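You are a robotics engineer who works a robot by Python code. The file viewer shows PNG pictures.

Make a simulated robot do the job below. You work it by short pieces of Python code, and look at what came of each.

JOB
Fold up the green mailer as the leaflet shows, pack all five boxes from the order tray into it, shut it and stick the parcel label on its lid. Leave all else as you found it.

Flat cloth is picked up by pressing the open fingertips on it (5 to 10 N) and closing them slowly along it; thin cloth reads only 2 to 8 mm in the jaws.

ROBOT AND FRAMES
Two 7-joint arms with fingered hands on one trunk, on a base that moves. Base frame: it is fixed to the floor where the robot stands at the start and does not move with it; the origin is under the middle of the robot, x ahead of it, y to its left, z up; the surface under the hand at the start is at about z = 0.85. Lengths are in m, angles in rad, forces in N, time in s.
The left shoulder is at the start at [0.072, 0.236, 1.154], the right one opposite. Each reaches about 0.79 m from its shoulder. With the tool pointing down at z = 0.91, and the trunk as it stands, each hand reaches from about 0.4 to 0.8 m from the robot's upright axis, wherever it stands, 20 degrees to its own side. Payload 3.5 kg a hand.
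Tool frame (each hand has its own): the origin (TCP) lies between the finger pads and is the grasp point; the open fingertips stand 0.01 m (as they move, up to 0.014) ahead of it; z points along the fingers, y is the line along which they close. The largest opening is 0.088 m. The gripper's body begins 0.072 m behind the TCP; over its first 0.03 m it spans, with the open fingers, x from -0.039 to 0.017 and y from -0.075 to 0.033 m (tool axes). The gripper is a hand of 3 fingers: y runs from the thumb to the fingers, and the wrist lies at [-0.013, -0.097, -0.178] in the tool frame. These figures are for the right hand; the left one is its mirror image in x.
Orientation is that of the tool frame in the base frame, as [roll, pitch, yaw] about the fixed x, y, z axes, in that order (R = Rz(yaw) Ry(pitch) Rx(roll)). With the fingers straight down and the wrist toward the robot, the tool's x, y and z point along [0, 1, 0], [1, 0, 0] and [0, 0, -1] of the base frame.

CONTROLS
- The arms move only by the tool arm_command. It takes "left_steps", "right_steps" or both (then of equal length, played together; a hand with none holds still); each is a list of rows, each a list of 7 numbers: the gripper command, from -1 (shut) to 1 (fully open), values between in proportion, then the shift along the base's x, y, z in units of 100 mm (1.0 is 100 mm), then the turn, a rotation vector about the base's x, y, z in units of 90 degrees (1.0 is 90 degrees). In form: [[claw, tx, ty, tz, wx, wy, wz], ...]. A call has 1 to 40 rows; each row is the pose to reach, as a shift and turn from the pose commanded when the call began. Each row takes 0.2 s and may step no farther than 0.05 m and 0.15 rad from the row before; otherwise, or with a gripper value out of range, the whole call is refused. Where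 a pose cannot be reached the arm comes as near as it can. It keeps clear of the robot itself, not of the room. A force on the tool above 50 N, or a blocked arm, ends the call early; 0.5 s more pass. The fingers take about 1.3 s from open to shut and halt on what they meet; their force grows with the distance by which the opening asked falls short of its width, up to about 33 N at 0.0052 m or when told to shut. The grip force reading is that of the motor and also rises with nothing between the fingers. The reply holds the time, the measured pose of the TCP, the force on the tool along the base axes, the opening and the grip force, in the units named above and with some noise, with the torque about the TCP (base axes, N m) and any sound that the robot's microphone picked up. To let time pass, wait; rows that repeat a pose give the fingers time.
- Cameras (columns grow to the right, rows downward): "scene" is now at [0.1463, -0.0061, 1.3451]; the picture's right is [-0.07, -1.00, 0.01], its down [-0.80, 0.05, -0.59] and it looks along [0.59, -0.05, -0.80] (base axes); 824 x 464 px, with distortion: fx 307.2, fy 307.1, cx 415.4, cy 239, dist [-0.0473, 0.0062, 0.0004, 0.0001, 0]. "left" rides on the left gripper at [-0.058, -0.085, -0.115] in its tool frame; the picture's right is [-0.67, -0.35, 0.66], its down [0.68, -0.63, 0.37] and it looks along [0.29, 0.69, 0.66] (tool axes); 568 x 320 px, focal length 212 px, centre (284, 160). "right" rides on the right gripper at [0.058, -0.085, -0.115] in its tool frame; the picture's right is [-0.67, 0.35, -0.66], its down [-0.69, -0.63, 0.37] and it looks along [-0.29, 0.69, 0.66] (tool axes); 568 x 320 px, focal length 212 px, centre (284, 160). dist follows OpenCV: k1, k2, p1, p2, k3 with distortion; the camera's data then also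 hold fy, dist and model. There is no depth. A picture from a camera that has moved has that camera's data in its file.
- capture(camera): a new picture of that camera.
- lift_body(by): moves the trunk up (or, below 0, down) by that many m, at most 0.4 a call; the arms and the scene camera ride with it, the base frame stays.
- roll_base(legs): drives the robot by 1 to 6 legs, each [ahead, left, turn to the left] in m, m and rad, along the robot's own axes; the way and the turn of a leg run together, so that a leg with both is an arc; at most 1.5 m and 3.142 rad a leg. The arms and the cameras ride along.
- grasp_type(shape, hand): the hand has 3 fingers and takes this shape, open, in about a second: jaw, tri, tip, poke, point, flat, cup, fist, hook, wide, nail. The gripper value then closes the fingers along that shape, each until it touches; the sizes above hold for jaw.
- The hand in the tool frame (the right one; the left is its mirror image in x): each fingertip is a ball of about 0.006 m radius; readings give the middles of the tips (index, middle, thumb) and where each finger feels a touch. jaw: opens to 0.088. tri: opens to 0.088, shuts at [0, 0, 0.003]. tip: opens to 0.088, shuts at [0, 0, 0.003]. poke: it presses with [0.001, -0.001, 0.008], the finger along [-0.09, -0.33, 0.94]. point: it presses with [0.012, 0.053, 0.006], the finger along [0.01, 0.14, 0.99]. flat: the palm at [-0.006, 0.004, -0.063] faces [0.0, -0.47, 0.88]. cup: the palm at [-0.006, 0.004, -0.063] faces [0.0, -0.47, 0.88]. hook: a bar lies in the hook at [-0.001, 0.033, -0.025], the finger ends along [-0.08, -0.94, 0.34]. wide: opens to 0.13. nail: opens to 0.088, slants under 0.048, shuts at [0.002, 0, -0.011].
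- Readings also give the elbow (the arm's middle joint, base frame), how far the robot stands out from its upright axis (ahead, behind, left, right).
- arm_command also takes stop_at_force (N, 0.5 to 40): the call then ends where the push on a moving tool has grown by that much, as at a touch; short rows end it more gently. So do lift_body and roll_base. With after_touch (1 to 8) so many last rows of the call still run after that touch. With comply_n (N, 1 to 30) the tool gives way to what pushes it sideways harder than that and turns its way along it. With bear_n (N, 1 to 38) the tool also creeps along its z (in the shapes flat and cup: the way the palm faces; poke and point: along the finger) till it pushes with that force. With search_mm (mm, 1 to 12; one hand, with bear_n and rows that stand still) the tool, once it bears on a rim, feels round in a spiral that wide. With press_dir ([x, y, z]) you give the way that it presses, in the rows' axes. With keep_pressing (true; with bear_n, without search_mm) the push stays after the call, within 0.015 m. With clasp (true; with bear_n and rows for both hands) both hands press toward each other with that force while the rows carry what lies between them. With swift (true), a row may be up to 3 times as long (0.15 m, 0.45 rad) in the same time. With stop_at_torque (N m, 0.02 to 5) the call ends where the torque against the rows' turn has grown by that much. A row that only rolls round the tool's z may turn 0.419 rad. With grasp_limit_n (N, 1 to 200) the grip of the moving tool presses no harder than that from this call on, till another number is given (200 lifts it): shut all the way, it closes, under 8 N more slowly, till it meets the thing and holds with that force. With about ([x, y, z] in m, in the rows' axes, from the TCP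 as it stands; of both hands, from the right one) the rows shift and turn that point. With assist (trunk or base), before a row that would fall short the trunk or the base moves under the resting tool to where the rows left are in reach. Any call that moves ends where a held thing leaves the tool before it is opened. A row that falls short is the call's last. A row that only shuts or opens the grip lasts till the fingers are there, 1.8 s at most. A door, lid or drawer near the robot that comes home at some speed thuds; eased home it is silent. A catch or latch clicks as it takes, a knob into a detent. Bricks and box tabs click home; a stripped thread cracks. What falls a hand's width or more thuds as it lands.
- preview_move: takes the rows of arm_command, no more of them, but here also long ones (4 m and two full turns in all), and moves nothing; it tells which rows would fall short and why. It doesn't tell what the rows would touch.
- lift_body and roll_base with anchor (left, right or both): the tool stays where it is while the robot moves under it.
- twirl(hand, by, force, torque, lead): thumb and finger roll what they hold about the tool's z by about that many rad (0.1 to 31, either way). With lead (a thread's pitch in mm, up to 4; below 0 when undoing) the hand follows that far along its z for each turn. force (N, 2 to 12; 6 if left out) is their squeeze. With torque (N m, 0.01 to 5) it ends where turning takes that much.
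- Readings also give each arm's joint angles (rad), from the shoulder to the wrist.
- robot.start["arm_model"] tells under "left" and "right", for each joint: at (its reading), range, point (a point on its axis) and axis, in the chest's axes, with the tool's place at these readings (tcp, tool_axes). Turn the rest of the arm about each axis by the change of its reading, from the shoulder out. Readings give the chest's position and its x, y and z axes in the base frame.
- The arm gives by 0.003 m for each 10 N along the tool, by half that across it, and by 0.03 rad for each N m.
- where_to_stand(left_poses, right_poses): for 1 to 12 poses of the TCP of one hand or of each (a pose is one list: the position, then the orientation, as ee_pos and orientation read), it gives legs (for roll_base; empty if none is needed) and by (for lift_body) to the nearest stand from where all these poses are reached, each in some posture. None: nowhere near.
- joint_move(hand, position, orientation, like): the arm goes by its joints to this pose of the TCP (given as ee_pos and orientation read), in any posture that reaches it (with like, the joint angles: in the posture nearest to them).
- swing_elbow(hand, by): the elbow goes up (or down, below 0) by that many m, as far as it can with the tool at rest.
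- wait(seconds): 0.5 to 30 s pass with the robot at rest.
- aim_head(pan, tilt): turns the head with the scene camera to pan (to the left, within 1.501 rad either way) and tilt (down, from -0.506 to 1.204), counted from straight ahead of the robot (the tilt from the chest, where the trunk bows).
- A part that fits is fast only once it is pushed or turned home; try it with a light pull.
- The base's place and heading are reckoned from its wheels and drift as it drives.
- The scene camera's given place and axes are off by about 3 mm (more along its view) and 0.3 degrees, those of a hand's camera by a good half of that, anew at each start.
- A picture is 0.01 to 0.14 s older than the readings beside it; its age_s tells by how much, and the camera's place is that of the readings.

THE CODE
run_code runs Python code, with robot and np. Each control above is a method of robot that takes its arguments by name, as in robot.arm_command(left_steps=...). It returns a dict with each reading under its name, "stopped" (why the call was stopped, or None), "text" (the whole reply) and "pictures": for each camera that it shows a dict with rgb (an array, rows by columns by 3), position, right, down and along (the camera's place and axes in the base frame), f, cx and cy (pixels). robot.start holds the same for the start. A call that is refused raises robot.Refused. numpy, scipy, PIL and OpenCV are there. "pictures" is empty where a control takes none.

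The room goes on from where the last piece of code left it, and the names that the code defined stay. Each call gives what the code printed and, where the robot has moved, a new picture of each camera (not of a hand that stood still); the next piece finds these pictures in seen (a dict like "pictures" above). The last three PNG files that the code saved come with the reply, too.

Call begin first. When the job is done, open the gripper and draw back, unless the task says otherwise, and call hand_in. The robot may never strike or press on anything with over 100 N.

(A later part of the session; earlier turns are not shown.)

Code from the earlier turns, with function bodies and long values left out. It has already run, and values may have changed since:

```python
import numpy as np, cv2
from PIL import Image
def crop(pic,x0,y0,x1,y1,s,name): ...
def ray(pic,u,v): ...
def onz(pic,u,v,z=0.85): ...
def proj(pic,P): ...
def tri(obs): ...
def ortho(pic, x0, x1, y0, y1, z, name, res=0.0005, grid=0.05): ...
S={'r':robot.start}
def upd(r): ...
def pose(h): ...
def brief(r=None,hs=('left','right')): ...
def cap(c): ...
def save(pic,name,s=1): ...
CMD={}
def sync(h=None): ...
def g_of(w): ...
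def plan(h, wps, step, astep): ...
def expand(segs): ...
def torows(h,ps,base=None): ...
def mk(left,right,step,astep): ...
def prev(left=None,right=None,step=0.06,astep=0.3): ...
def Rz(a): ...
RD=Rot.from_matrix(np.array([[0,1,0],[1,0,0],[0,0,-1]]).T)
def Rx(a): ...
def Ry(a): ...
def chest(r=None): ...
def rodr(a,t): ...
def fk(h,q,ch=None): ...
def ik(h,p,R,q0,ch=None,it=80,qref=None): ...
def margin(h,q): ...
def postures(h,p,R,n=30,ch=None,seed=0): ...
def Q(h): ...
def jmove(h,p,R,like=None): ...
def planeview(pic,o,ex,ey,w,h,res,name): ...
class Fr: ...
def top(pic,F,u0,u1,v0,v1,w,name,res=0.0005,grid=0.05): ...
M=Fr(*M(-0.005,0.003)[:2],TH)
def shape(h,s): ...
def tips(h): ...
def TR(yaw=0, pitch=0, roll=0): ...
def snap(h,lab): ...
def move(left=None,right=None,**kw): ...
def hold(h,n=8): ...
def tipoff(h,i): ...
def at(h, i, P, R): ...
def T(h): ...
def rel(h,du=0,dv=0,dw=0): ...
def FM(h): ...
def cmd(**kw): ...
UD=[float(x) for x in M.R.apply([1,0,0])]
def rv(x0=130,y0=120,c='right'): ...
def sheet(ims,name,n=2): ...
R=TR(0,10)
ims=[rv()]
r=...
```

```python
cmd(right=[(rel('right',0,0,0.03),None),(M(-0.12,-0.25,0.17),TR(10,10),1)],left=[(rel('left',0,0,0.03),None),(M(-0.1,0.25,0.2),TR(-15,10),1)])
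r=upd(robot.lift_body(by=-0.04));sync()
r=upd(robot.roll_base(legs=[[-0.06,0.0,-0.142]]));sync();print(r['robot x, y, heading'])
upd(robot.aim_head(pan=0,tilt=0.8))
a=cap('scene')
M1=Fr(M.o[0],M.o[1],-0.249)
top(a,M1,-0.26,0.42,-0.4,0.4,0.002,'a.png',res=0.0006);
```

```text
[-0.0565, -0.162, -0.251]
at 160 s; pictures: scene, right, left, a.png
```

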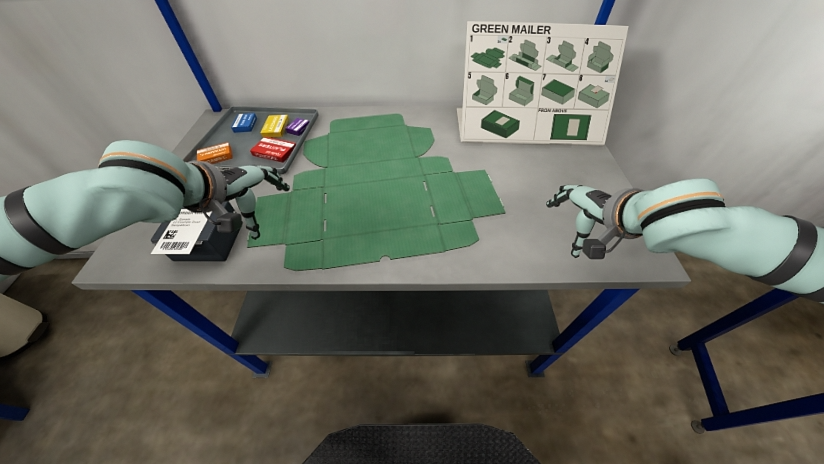

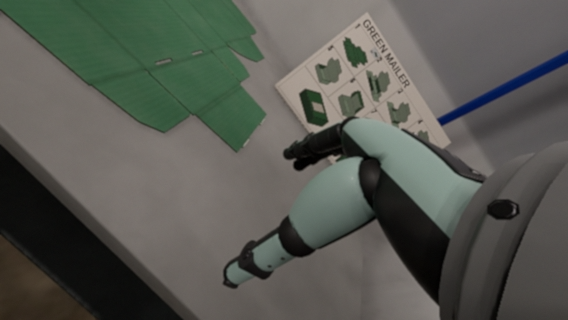

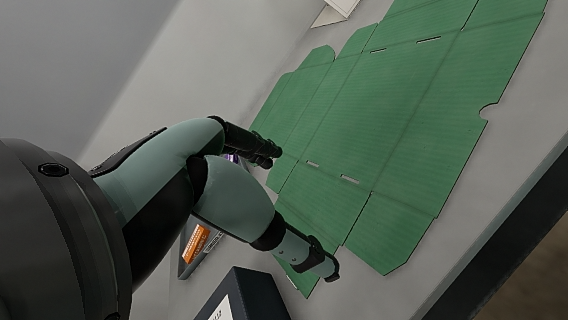

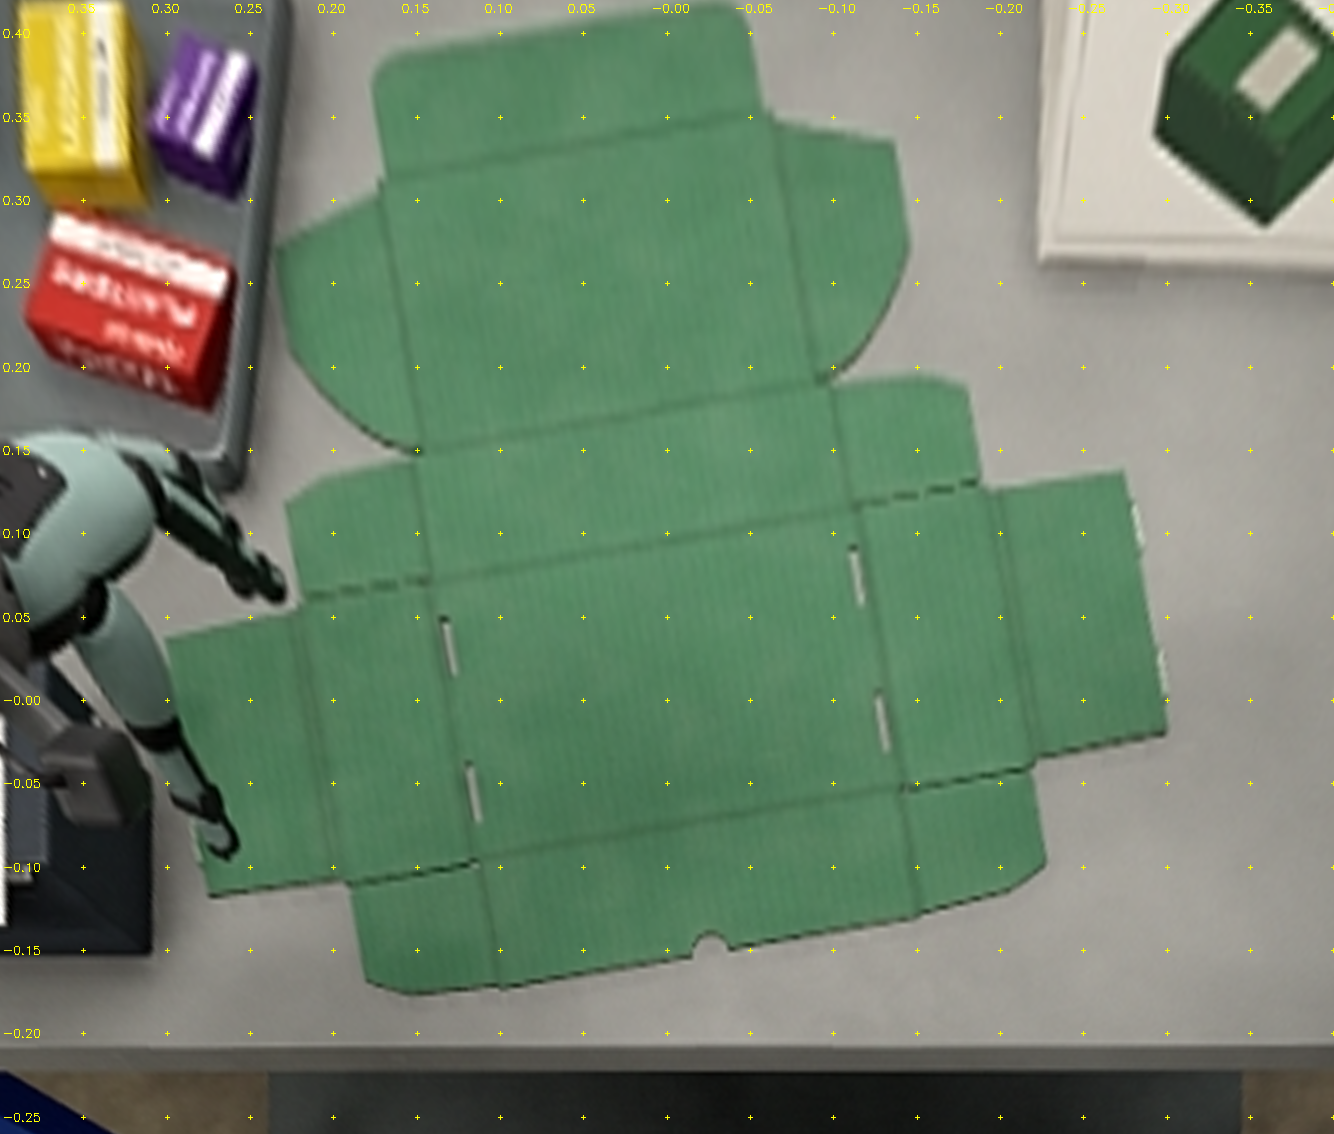

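```python
TH=-0.249
W=Fr(*M1(-0.208,-0.08)[:2],TH)      # bench frame: u=0 at the bench's front edge
M=Fr(*M1(0.010,0.0)[:2],TH+np.radians(9.8))
def TR(yaw=0,pitch=0,roll=0,F=None):
    th=TH if F is None else F.th
    return Rz(th+np.radians(yaw))*Rx(np.radians(roll))*Ry(-np.radians(pitch))*RD
shape('left','point');shape('right','point')
RL=TR(-25,5);RR=TR(25,5)
cmd(left=[(at('left',0,M(0,0.10,0.06),RL),RL),(at('left',0,M(0,0.10,0.016),RL),RL)],right=[(at('right',0,M(0,-0.10,0.06),RR),RR),(at('right',0,M(0,-0.10,0.016),RR),RR)])
for h in('left','right'):
    r=cmd(**{h:[(rel(h,0,0,-0.02),None)]},step=0.002,stop_at_force=2.5);print(h,T(h)[0],r.get(h+'_touch'),tipoff(h,0),Q(h))
```

```text
left [-0.0004  0.1009  0.0084] [[-0.0108, 0.0527, 0.0052], None, None] [-0.0114  0.0532 -0.0008] [ 0.864  0.948 -0.881  1.564  1.168 -0.897  0.611]
right [ 0.0008 -0.0984  0.0108] None [ 0.0128  0.0519 -0.0013] [ 1.1    0.492 -0.988  1.271  0.972 -1.044  0.866]
at 170 s; pictures: scene, right, left
```

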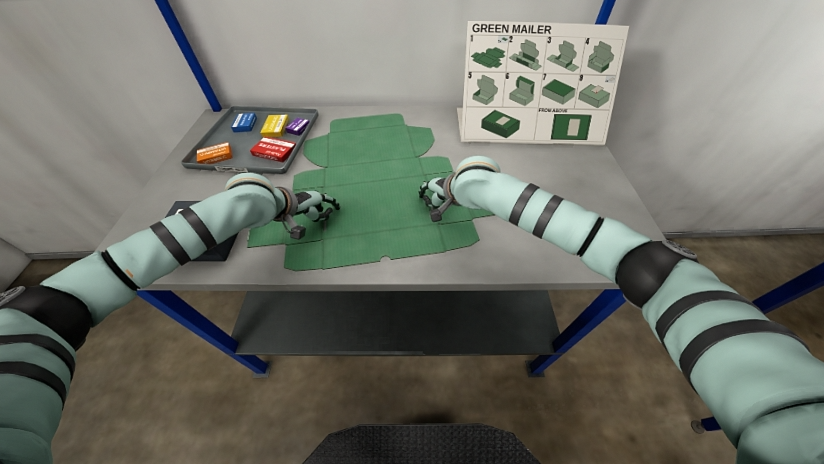

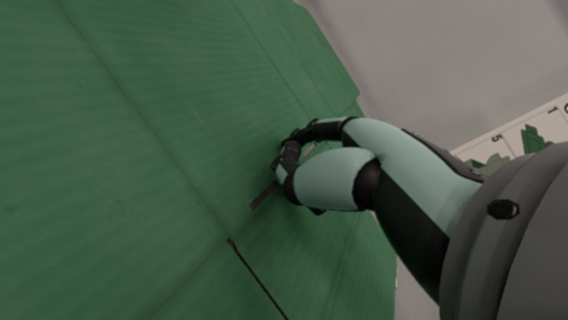

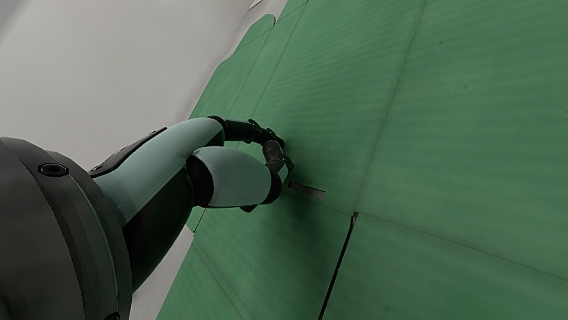

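```python
DN=[0,0,-1]
r=cmd(left=[(None,None,None,6)],right=[(None,None,None,6)],bear_n=4,press_dir=DN);print(FM('left'),FM('right'),r['stopped'])
def dragto(F0,F1,n=4,step=0.006):
    wp={}
    for h,v in (('left',0.1),('right',-0.1)):
        tp=tips(h)[0];loc=F0.inv(tp);d=F1(*loc)-tp;d[2]=0
        wp[h]=[(CMD[h][0]+d,None)]
    return cmd(**wp,step=step,bear_n=n,press_dir=DN)
F1=Fr(*M1(-0.07,-0.025)[:2],TH)
r=dragto(M,F1);print(FM('left'),FM('right'),r['stopped'],F1.inv(tips('left')[0]),F1.inv(tips('right')[0]))
```

```text
[-0.2438 -0.0893  2.91  ] [-0.1587 -0.0224  2.27  ] None
[ 1.2509 -0.6044  3.4   ] [1.6715 0.4315 4.7   ] None [-0.0004  0.1009  0.0075] [ 0.0025 -0.1002  0.0064]
at 176 s; pictures: scene, right, left
```

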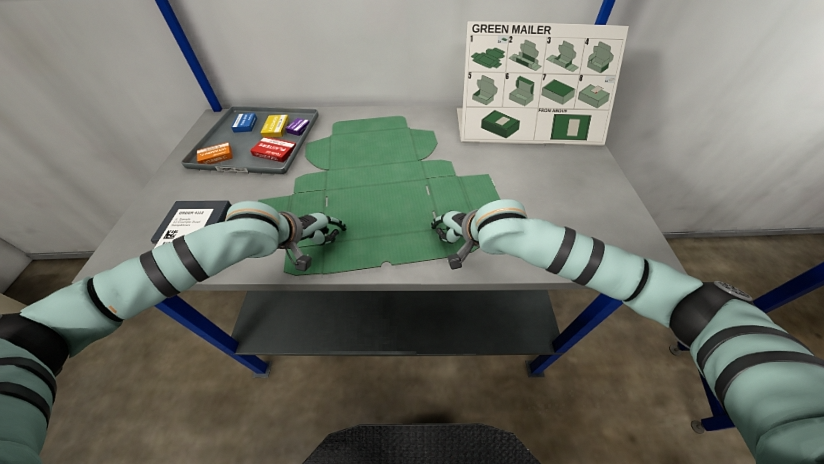

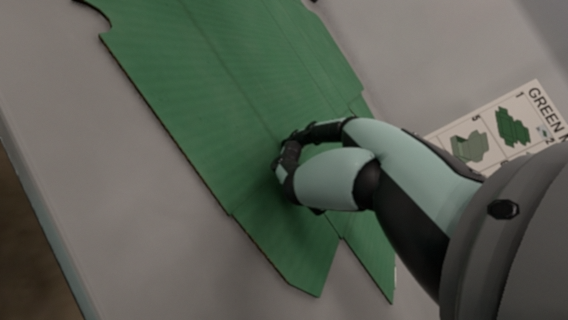

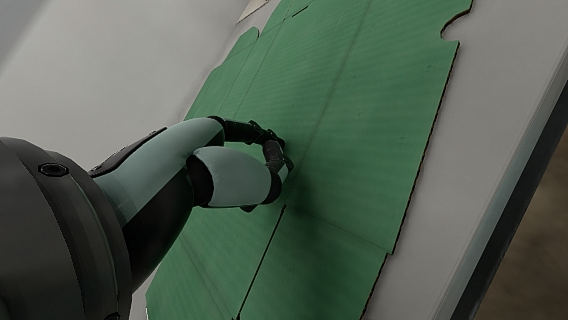

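```python
cmd(left=[(rel('left',0,0,0.03),None),(W(0.08,0.40,0.2),TR(-10,5))],right=[(rel('right',0,0,0.03),None),(W(0.08,-0.36,0.17),TR(10,5))])
a=cap('scene')
# flat layout (u,v) about the floor's middle; hinge = (point, axis so that + folds up/inward)
HU,HV,WH=0.0845,0.131,0.079
def panels():
    P={}
    P['floor']=(None,None,None,[(-HU,-HV),(HU,-HV),(HU,HV),(-HU,HV)])
    P['front']=('floor',(-HU,0),(0,1),[(-HU,-.128),(-HU,.128),(-HU-WH,.128),(-HU-WH,.011),(-HU-WH+.011,0),(-HU-WH,-.011),(-HU-WH,-.128)])
    P['back']=('floor',(HU,0),(0,-1),[(HU,-.128),(HU,.128),(HU+WH,.128),(HU+WH,-.128)])
    L0=HU+WH;L1=L0+0.165
    P['lid']=('back',(L0,0),(0,-1),[(L0,-.1195),(L0,.1195),(L1,.1195),(L1,-.1195)])
    P['tuck']=('lid',(L1,0),(0,-1),[(L1,-.115),(L1,.115),(L1+.055,.115),(L1+.067,.109),(L1+.071,.099),(L1+.071,-.099),(L1+.067,-.109),(L1+.055,-.115)])
    for s,n in((1,'L'),(-1,'R')):
        P['fe'+n]=('front',(0,s*.128),(s,0),[(-HU-.002,s*.128),(-HU-.002,s*.207),(-HU-.061,s*.207),(-HU-.074,s*.182),(-HU-.077,s*.128)])
        P['be'+n]=('back',(0,s*.128),(s,0),[(HU+.002,s*.128),(HU+.002,s*.207),(HU+.061,s*.207),(HU+.074,s*.182),(HU+.077,s*.128)])
        P['o'+n]=('floor',(0,s*HV),(s,0),[(-HU,s*HV),(HU,s*HV),(HU,s*.209),(-HU,s*.209)])
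        P['s'+n]=('o'+n,(0,s*.209),(s,0),[(-.082,s*.209),(.082,s*.209),(.082,s*.216),(-.082,s*.216)])
        P['i'+n]=('s'+n,(0,s*.216),(s,0),[(-.082,s*.216),(.082,s*.216),(.079,s*.292),(-.079,s*.292)])
        P['f'+n]=('lid',(0,s*.1195),(s,0),[(L0+.002,s*.1195),(L0+.008,s*.142),(L0+.034,s*.168),(L0+.07,s*.1885),(L0+.132,s*.1885),(L0+.157,s*.1195)])
    return P
PAN=panels()
def xf(name,ang):
    par,pt,ax,poly=PAN[name]
    if par is None: return np.eye(3),np.zeros(3)
    R,t=xf(par,ang);Ri=rodr(np.array([ax[0],ax[1],0.]),np.radians(ang.get(name,0)));p=np.array([pt[0],pt[1],0.])
    return R@Ri,t+R@(p-Ri@p)
def ppt(name,u,v,ang,off=0.0):
    R,t=xf(name,ang);return R@np.array([u,v,off])+t+[0,0,0.001]
def poly3(name,ang,F): return np.array([F(*ppt(name,u,v,ang)) for u,v in PAN[name][3]])
def overlay(pic,F,ang,name=None,box=None,s=3,only=None,pts=()):
    x0,y0,x1,y1=box or (0,0,pic['rgb'].shape[1],pic['rgb'].shape[0])
    im=np.ascontiguousarray(cv2.resize(pic['rgb'][y0:y1,x0:x1],None,fx=s,fy=s,interpolation=cv2.INTER_CUBIC))
    for n in (only if only is not None else PAN):
        P=poly3(n,ang,F)
        for i in range(len(P)):
            L=np.linspace(P[i],P[(i+1)%len(P)],8)
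            L=L[(L-pic['position'])@pic['along']>0.02]
            if len(L)<2: continue
            q=((proj(pic,L)-[x0,y0]+0.5)*s-0.5)
            cv2.polylines(im,[np.round(q*16).astype(np.int32)],False,(255,80,80),1,cv2.LINE_AA,4)
    for P in pts:
        q=((proj(pic,P)[0]-[x0,y0]+0.5)*s-0.5);cv2.circle(im,(int(q[0]),int(q[1])),3,(255,255,0),-1)
    if name: Image.fromarray(im).save(name)
    return im
def gmask(pic):
    r,g,b=[pic['rgb'][...,i].astype(float) for i in range(3)]
    return np.clip(((g-r)/(g+r+1)-0.08)/0.1,0,1)*((g-b)/(g+b+1)>0.06)*(b<0.86*g)
def render(pic,F,ang,ss=3,only=None):
    h,w=pic['rgb'].shape[:2];m=np.zeros((h*ss,w*ss),np.uint8)
    for n in (only or PAN):
        P=poly3(n,ang,F);L=np.vstack([np.linspace(P[i],P[(i+1)%len(P)],3,endpoint=False) for i in range(len(P))])
        if ((L-pic['position'])@pic['along']<0.01).any(): continue
        cv2.fillPoly(m,[np.round(((proj(pic,L)+0.5)*ss-0.5)*16).astype(np.int32)],255,8,4)
    return cv2.resize(m,(w,h),interpolation=cv2.INTER_AREA)/255.
from scipy.optimize import minimize
def fit(pic,F,ang,free=(),posefree=True,roi=None):
    g=gmask(pic)
    wt=cv2.dilate((render(pic,F,ang)>0).astype(np.uint8),np.ones((41,41),np.uint8)).astype(float)
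    if roi is not None: wt*=roi
    def un(x):
        F2=Fr(*F(x[0]*1e-3,x[1]*1e-3)[:2],F.th+x[2]*4e-3) if posefree else F
        a2=dict(ang)
        for i,k in enumerate(free): a2[k]=ang.get(k,0)+x[3+i]
        return F2,a2
    def cost(x): return float((wt*(render(pic,*un(x),ss=2)-g)**2).sum())
    n=3+len(free);x=np.zeros(n)
    for sc in(8,2):
        res=minimize(cost,x,method='Nelder-Mead',options=dict(initial_simplex=np.vstack([x,x+np.eye(n)*sc]),xatol=0.2,fatol=0.5,maxfev=60*n));x=res.x
    F2,a2=un(x);print('fit',round(res.fun),W.inv(F2.o)[:2],round(np.degrees(F2.th-TH),2),{k:round(a2[k],1) for k in free})
    return F2,a2
ANG={}
M,_=fit(a,Fr(*M1(-0.005,-0.005)[:2],TH+0.13),ANG)
overlay(a,M,ANG,'a.png',(220,90,560,310),4);
```

```text
fit 371 [0.206  0.0765] 8.99 {}
at 179 s; pictures: scene, right, left, a.png
```

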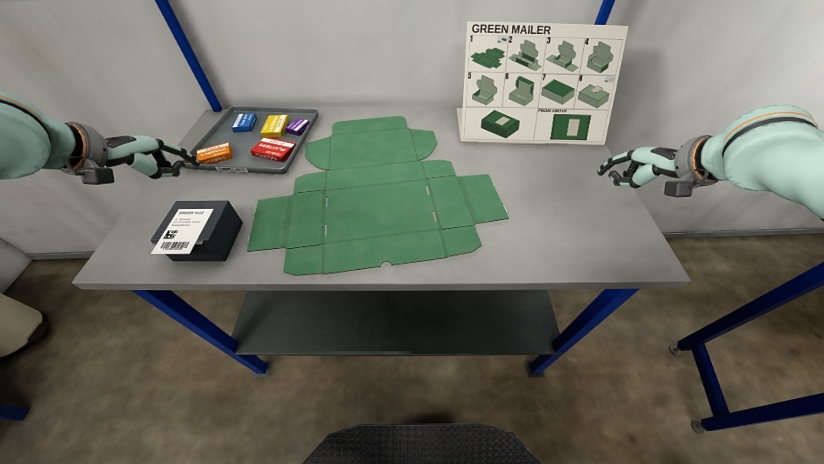

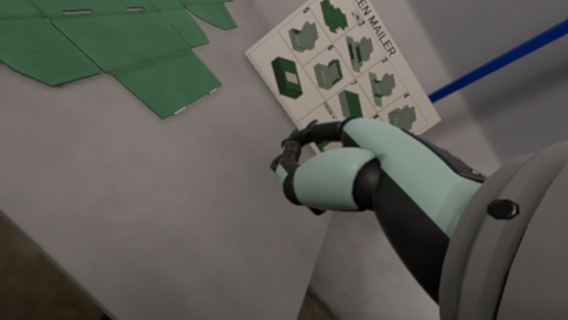

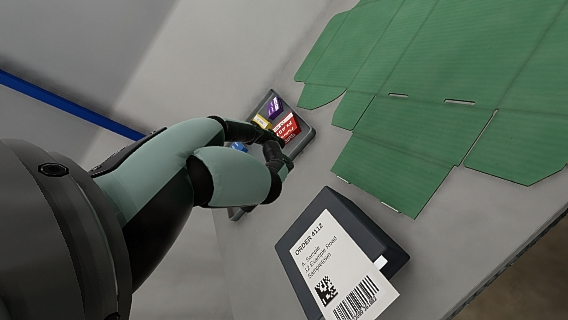

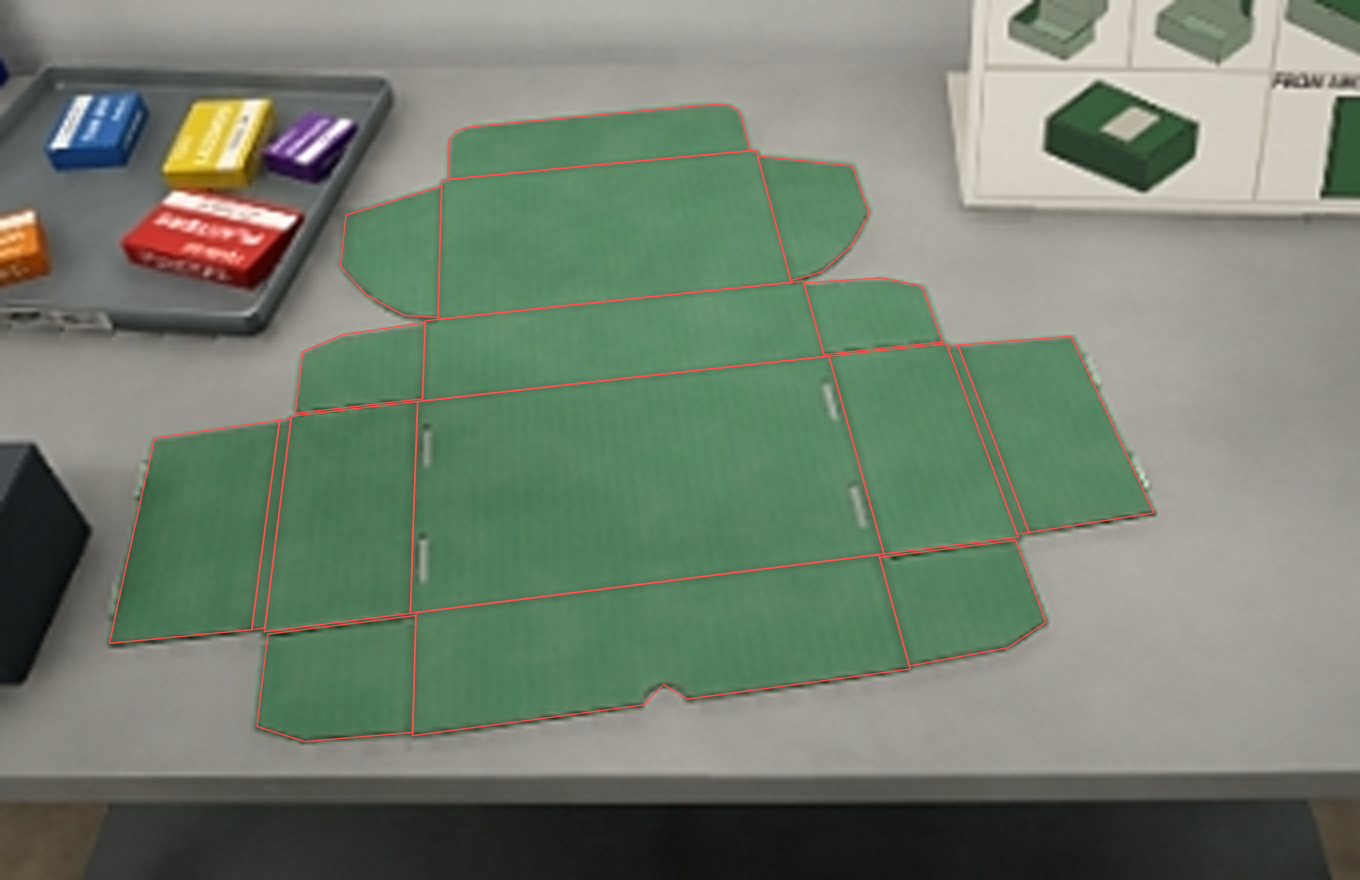

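```python
shape('left','nail');shape('right','nail')
RL=TR(0,-8);RR=TR(5,-8)
cmd(left=[(None,None,g_of(0.04))],right=[(None,None,g_of(0.04))])
tl=[(at('left',0,M(0.098,0.223,0.08),RL),RL),(at('left',0,M(0.098,0.223,0.016),RL),RL)]
tr_=[(at('right',0,M(0.098,-0.223,0.08),RR),RR),(at('right',0,M(0.098,-0.223,0.016),RR),RR)]
t=prev(left=tl,right=tr_)
if 'every row' in t:
    cmd(left=tl,right=tr_)
    for h in('left','right'):
        r=cmd(**{h:[(rel(h,0,0,-0.02),None)]},step=0.002,stop_at_force=2.5);print(h,T(h),r.get(h+'_touch'),tipoff(h,0),Q(h))
    sheet([rv(130,60,'left'),rv(130,60,'right')],'a.png')
```

```text
right hand would fall short: row 6, 7, 8 (row 6: the arm is stretched; short by 0.032 m and 0.017 rad; the last pose is in reach with the trunk moved by -0.2 m; with assist the robot looks for a place from which the rows are in reach)
left fingertips at the last pose, as now bent (base frame): [[0.698, -0.026, 0.864], [0.676, -0.012, 0.896], [0.647, -0.012, 0.872]]
right fingertips at the last pose, as now bent (base frame): [[0.657, -0.471, 0.864], [0.631, -0.475, 0.897], [0.607, -0.464, 0.872]]
at 182 s; pictures: scene, right, left
```

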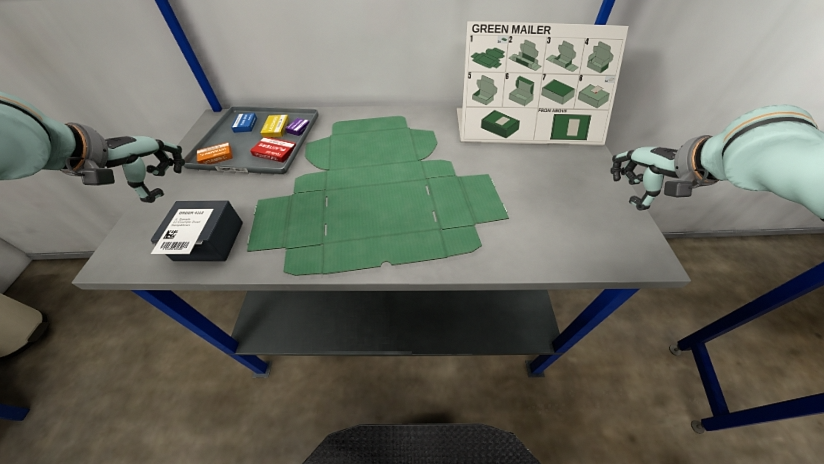

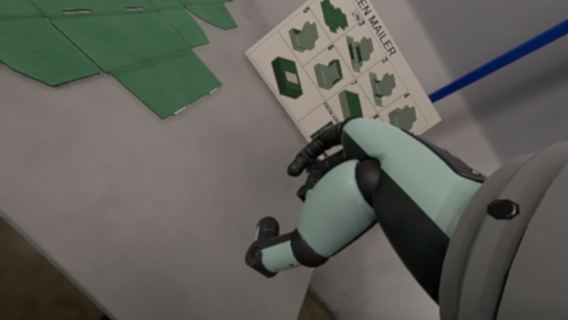

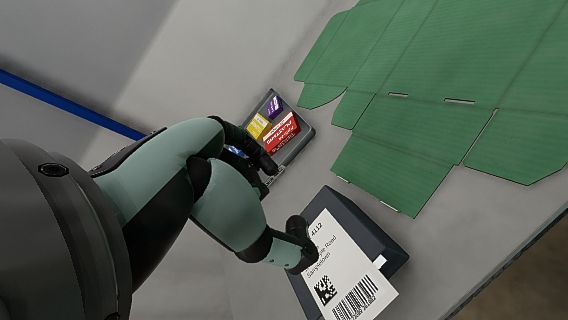

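```python
def roll(a,l,t,**kw):
    r=upd(robot.roll_base(legs=[[float(a),float(l),float(t)]],**kw));sync();x,y,th=r['robot x, y, heading']
    print('base',W.inv([x,y,0])[:2],round(np.degrees(th-TH),1),r['stopped']);return r
roll(0.06,0,0)
a=cap('scene');M,_=fit(a,M,ANG)
tl=[(at('left',0,M(0.098,0.223,0.08),RL),RL),(at('left',0,M(0.098,0.223,0.016),RL),RL)]
tr_=[(at('right',0,M(0.098,-0.223,0.08),RR),RR),(at('right',0,M(0.098,-0.223,0.016),RR),RR)]
t=prev(left=tl,right=tr_)
if 'every row' in t:
    cmd(left=tl,right=tr_)
    for h in('left','right'):
        r=cmd(**{h:[(rel(h,0,0,-0.02),None)]},step=0.002,stop_at_force=2.5);print(h,T(h),r.get(h+'_touch'),tipoff(h,0),Q(h))
    sheet([rv(130,60,'left'),rv(130,60,'right')],'a.png')
```

```text
base [-0.3686 -0.0052] -0.3 None
fit 387 [0.2039 0.0762] 9.02 {}
every row is in reach
left fingertips at the last pose, as now bent (base frame): [[0.694, -0.025, 0.866], [0.672, -0.011, 0.898], [0.643, -0.012, 0.875]]
right fingertips at the last pose, as now bent (base frame): [[0.652, -0.471, 0.867], [0.626, -0.475, 0.899], [0.6, -0.463, 0.876]]
left [[0.0995 0.2229 0.0071]
 [0.076  0.2354 0.0375]
 [0.0475 0.2313 0.0152]] [[-0.0042, 0.023, -0.0037], None, None] [-0.0011  0.0263 -0.0117] [ 0.953  0.967 -0.89   1.318  1.318 -1.175  0.887]
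right [[ 0.0979 -0.2223  0.0064]
 [ 0.0725 -0.2298  0.038 ]
 [ 0.0447 -0.221   0.0148]] [[0.0037, 0.0236, -0.0036], None, None] [ 0.0019  0.0264 -0.0111] [ 1.258  0.393 -0.942  0.747  1.21  -1.185  0.836]
at 192 s; pictures: scene, right, left, a.png
```

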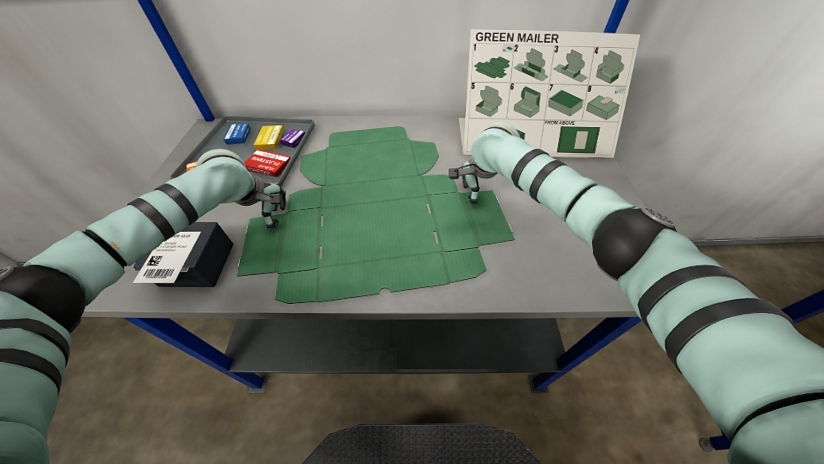

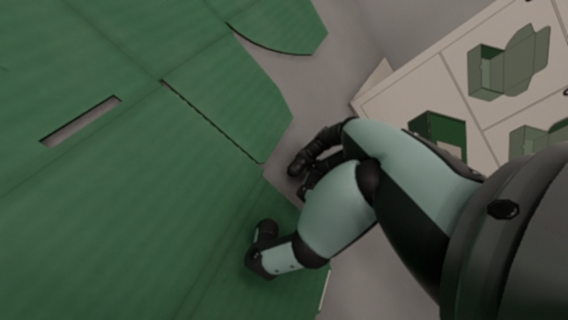

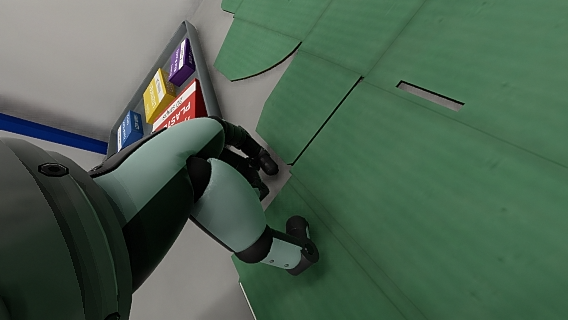

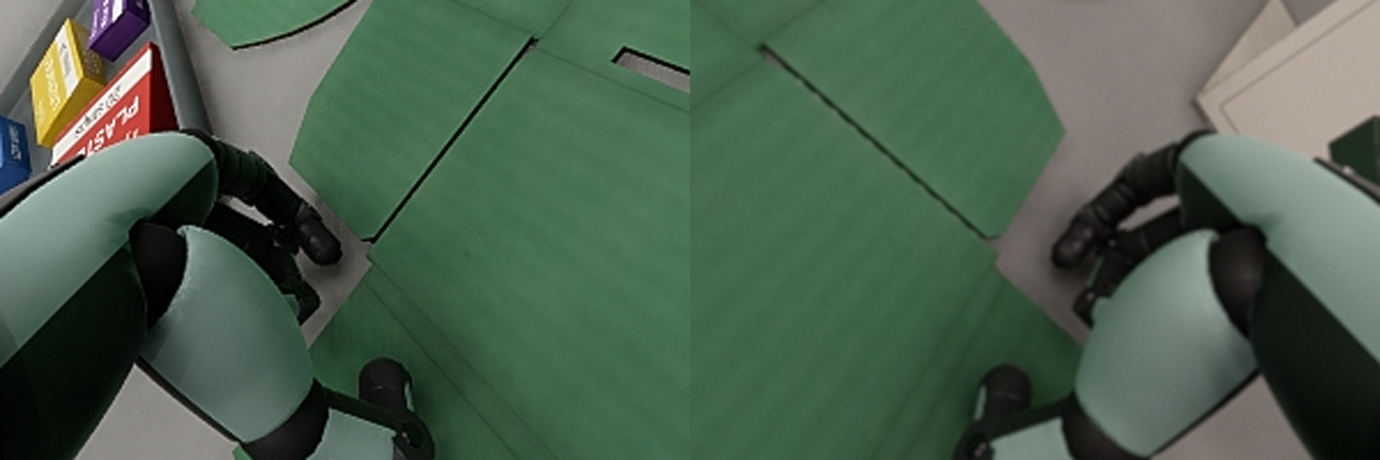

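```python
def pullto(F1,vl=0.213,vr=-0.214,u=0.087,n=2):
    wp={}
    for h,v in (('left',vl),('right',vr)):
        d=F1(u,v)-tips(h)[0];d[2]=0
        wp[h]=[(CMD[h][0]+d,None)]
    r=cmd(**wp,step=0.005,bear_n=n,press_dir=DN)
    print(FM('left'),FM('right'),r['stopped'],F1.inv(tips('left')[0]),F1.inv(tips('right')[0]))
F1=Fr(*W(0.14,0.045)[:2],TH+np.radians(3))
pullto(F1)
overlay(cap('scene'),F1,ANG,'a.png',(220,110,560,370),3.5);
```

```text
[0.5975 0.0549 2.4   ] [ 1.4582 -0.569   2.9   ] None [0.0872 0.2114 0.0065] [ 0.087  -0.2159  0.0053]
at 196 s; pictures: scene, right, left, a.png
```

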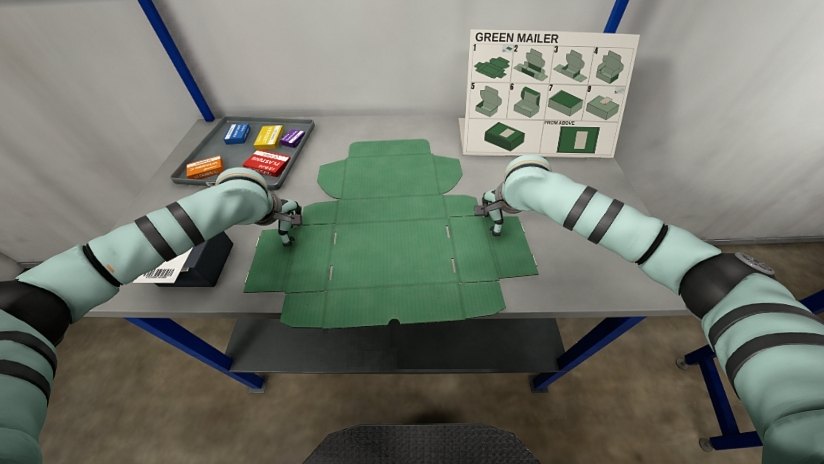

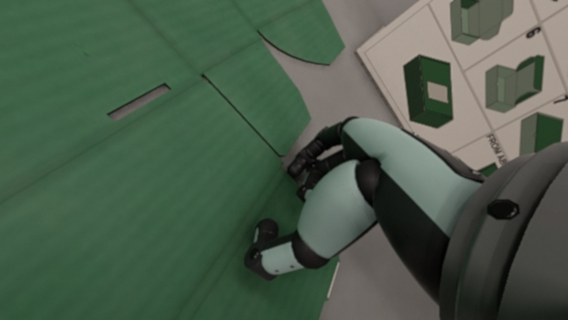

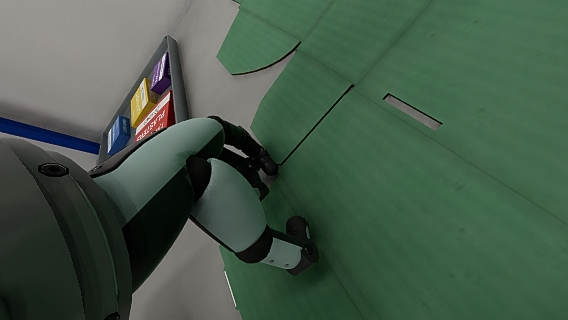

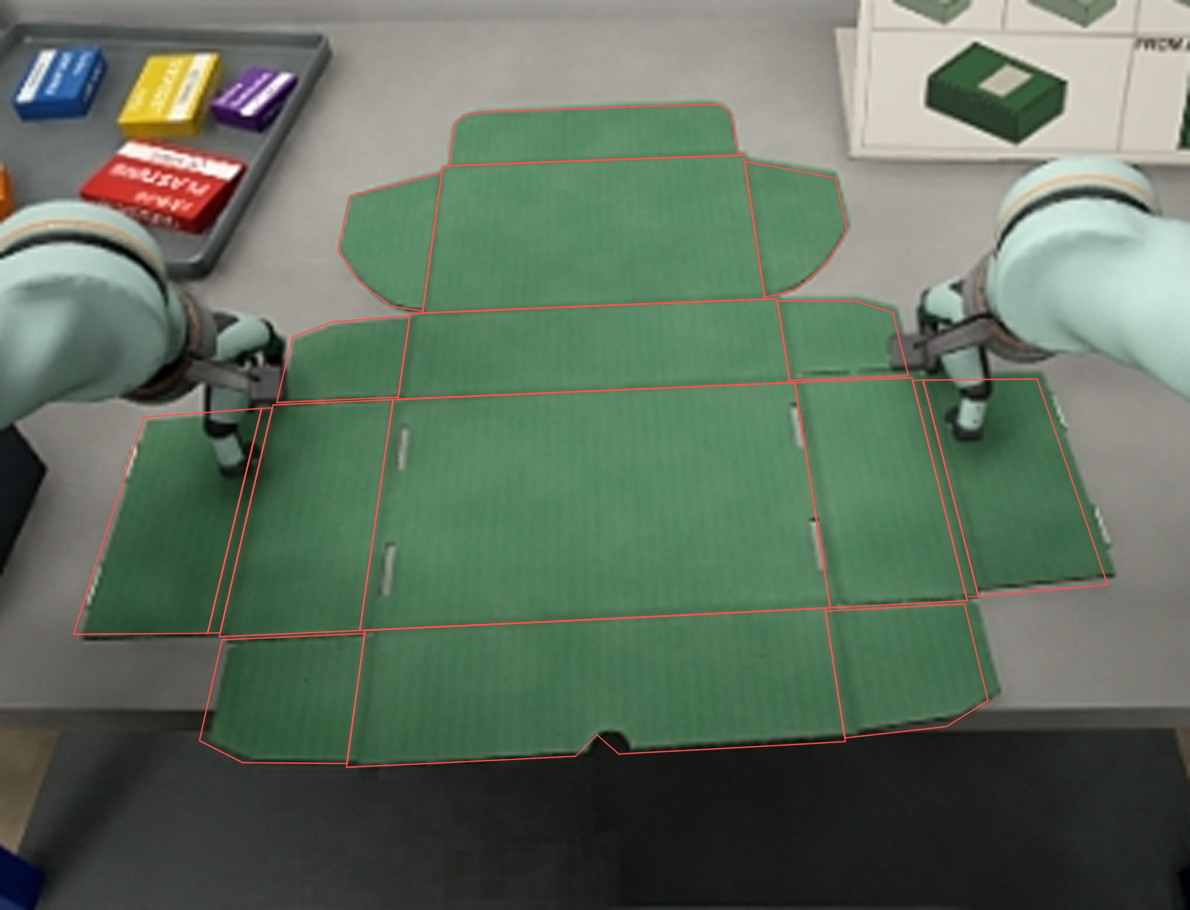

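```python
F1=Fr(*W(0.0625,-0.005)[:2],TH-np.radians(0.5))
pullto(F1)
cmd(left=[(rel('left',0.005,0.005,0.0),None),(rel('left',0.005,0.005,0.04),None),(W(0.12,0.36,0.2),TR(-10,5))],right=[(rel('right',0.005,-0.005,0.0),None),(rel('right',0.005,-0.005,0.04),None),(W(0.12,-0.36,0.17),TR(10,5))])
roll(-0.13,0,0)
a=cap('scene');M,_=fit(a,F1,ANG)
overlay(a,M,ANG,'a.png',(240,110,600,350),3.5);
```

```text
[1.448  0.6351 2.6   ] [-0.1453  0.4888  2.1   ] None [0.0864 0.2138 0.0069] [ 0.0862 -0.2135  0.0057]
base [-0.4964 -0.0087] -0.1 None
fit 523 [ 0.067  -0.0092] 0.34 {}
at 206 s; pictures: scene, right, left, a.png
```

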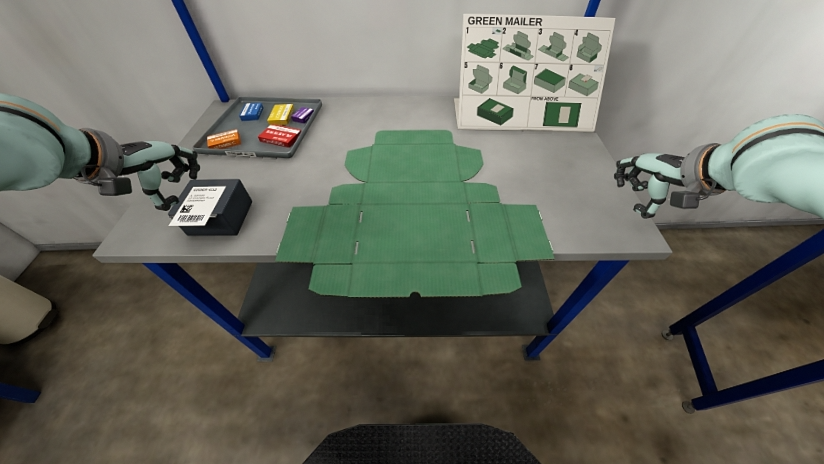

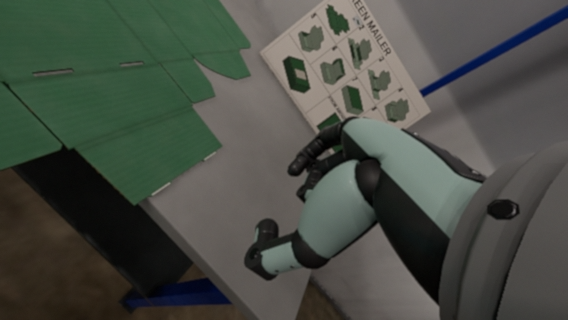

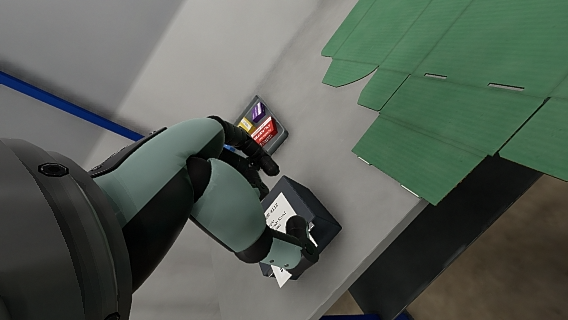

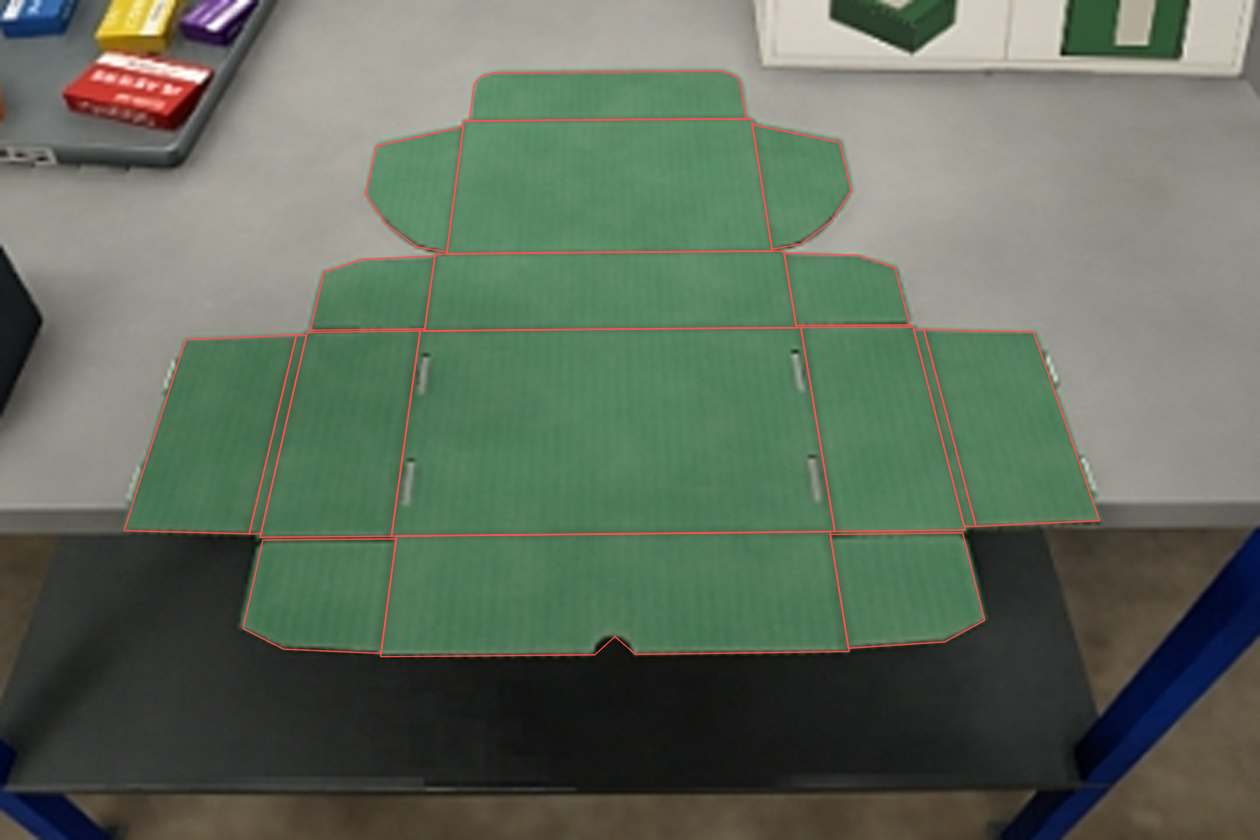

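```python
def touchdown(h,n=8,dz=0.025):
    r=cmd(**{h:[(rel(h,0,0,-dz),None)]},step=0.002,stop_at_force=2.5)
    if n: r=cmd(**{h:[(None,None,None,5)]},bear_n=n,keep_pressing=True,press_dir=DN)
    print(h,'down',T(h)[:,2],FM(h),Q(h));return r
shape('left','jaw')
cmd(left=[(M(0.025,0.05,0.08),TR(-60,0),1),(M(0.025,0.05,0.02),None)])
touchdown('left',8)
R=TR(5,15)
cmd(right=[(at('right',2,M(-0.19,-0.10,0.10),R),R),(at('right',2,M(-0.19,-0.06,-0.012),R),R),(at('right',2,M(-0.1535,-0.06,-0.012),R),R)])
print(T('right'),Q('right'),FM('right'))
```

```text
left down [0.0104 0.0099 0.0111] [-0.427  1.182  5.89 ] [ 1.091  0.536 -0.89   1.199  1.588 -1.108 -0.072]
[[-0.1049 -0.0556 -0.0009]
 [-0.1357 -0.066   0.0188]
 [-0.1534 -0.0591 -0.014 ]] [ 0.819  0.641 -1.246  2.066  0.49  -1.747  1.993] [-6.0899 -1.2011  6.1   ]
at 218 s; pictures: scene, right, left
```

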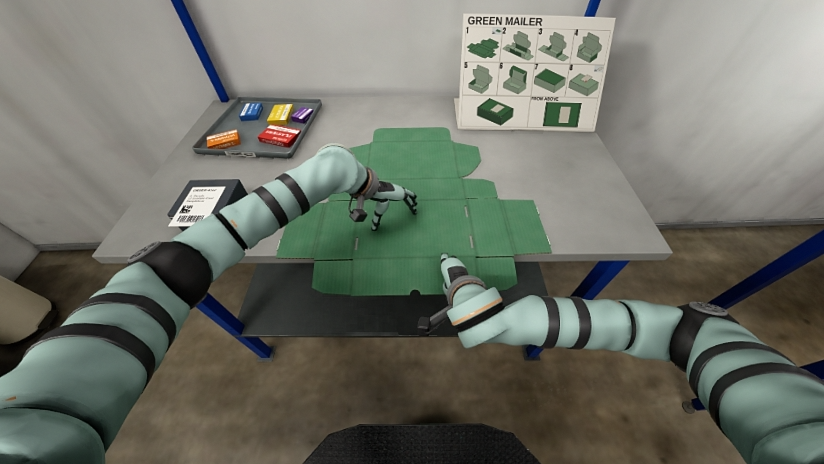

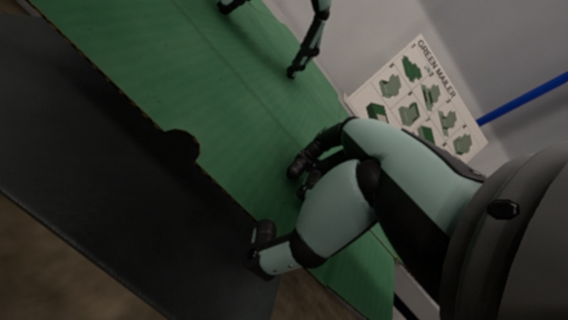

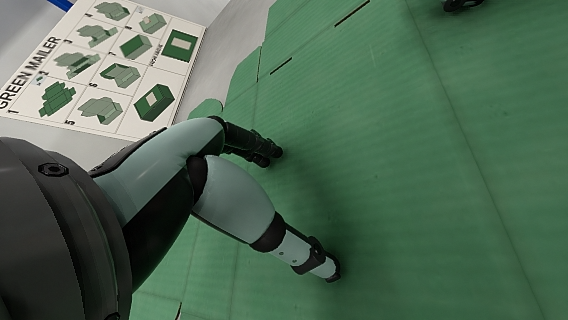

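```python
print(S['r']['text'])
R=TR(10,35)
cmd(right=[(rel('right',-0.02,0,0.008),None),(rel('right',-0.04,0,0.03),None),(at('right',2,M(-0.20,-0.07,0.02),R),R)])
print(T('right'),Q('right'),FM('right'))
a=cap('scene')
overlay(a,M,ANG,'a.png',(240,110,600,350),3.5);
```

```text
time_s: 217.8
left_ee_pos: [0.4621, -0.2456, 0.8613]
left_orientation: [3.135, -0.004, 0.28]
left_wrist_force: [3.1, 0.2, 5.1]
left_still pressing with: 8
left_moment: [-0.3, -0.14, 0.12]
left_width: 0.0813
left_gripper_force: 0.1
left_shape: jaw
left_fingertips: [[-0.0051, 0.0503, 0.0021], [0.0103, 0.0532, 0.0018], [-0.0004, -0.0498, -0.0002]]
left_touch: [-, [0.0085, 0.0563, 0.009], [-0.0002, -0.0499, 0.007]]
left_joint angles: [1.094, 0.531, -0.894, 1.192, 1.583, -1.114, -0.066]
left_elbow: [0.27, 0.0795, 1.0512]
right_ee_pos: [0.2897, -0.3145, 0.8318]
right_orientation: [2.879, -0.003, 1.411]
right_wrist_force: [-6.2, 0.3, 6.1]
right_moment: [0.02, -0.15, 0.06]
right_width: 0.0386
right_gripper_force: 0.1
right_shape: nail
right_fingertips: [[0.0007, 0.0228, -0.0118], [-0.0071, -0.0026, -0.039], [0.0012, -0.0276, -0.0118]]
right_touch: [[0.0044, 0.0199, -0.0058], -, [-0.0017, -0.0238, -0.0048]]
right_joint angles: [0.819, 0.641, -1.246, 2.066, 0.49, -1.747, 1.993]
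right_elbow: [0.0363, -0.5699, 0.9954]
right joints allow a turn about the tool's z of: [1.222, -3.665]
trunk travel left (down, up): [-0.254, 0.201]
robot x, y, heading: [-0.122, -0.149, -0.25]
stands out: [0.639, 0.256, 0.394, 0.427]
chest position: [-0.1188, -0.1489, 1.1785]
chest axes: [[0.9621, -0.2502, -0.1084], [0.2517, 0.9678, 0.0002], [0.1049, -0.0275, 0.9941]]
head pan, tilt: [-0.002, 0.798]
[[-0.1531 -0.0649  0.0466]
 [-0.191  -0.0776  0.0547]
 [-0.1959 -0.0699  0.0192]] [ 0.745  0.737 -1.429  2.286  0.014 -1.815  2.121] [-1.1872  0.6328  0.2   ]
at 221 s; pictures: scene, right, left, a.png
```

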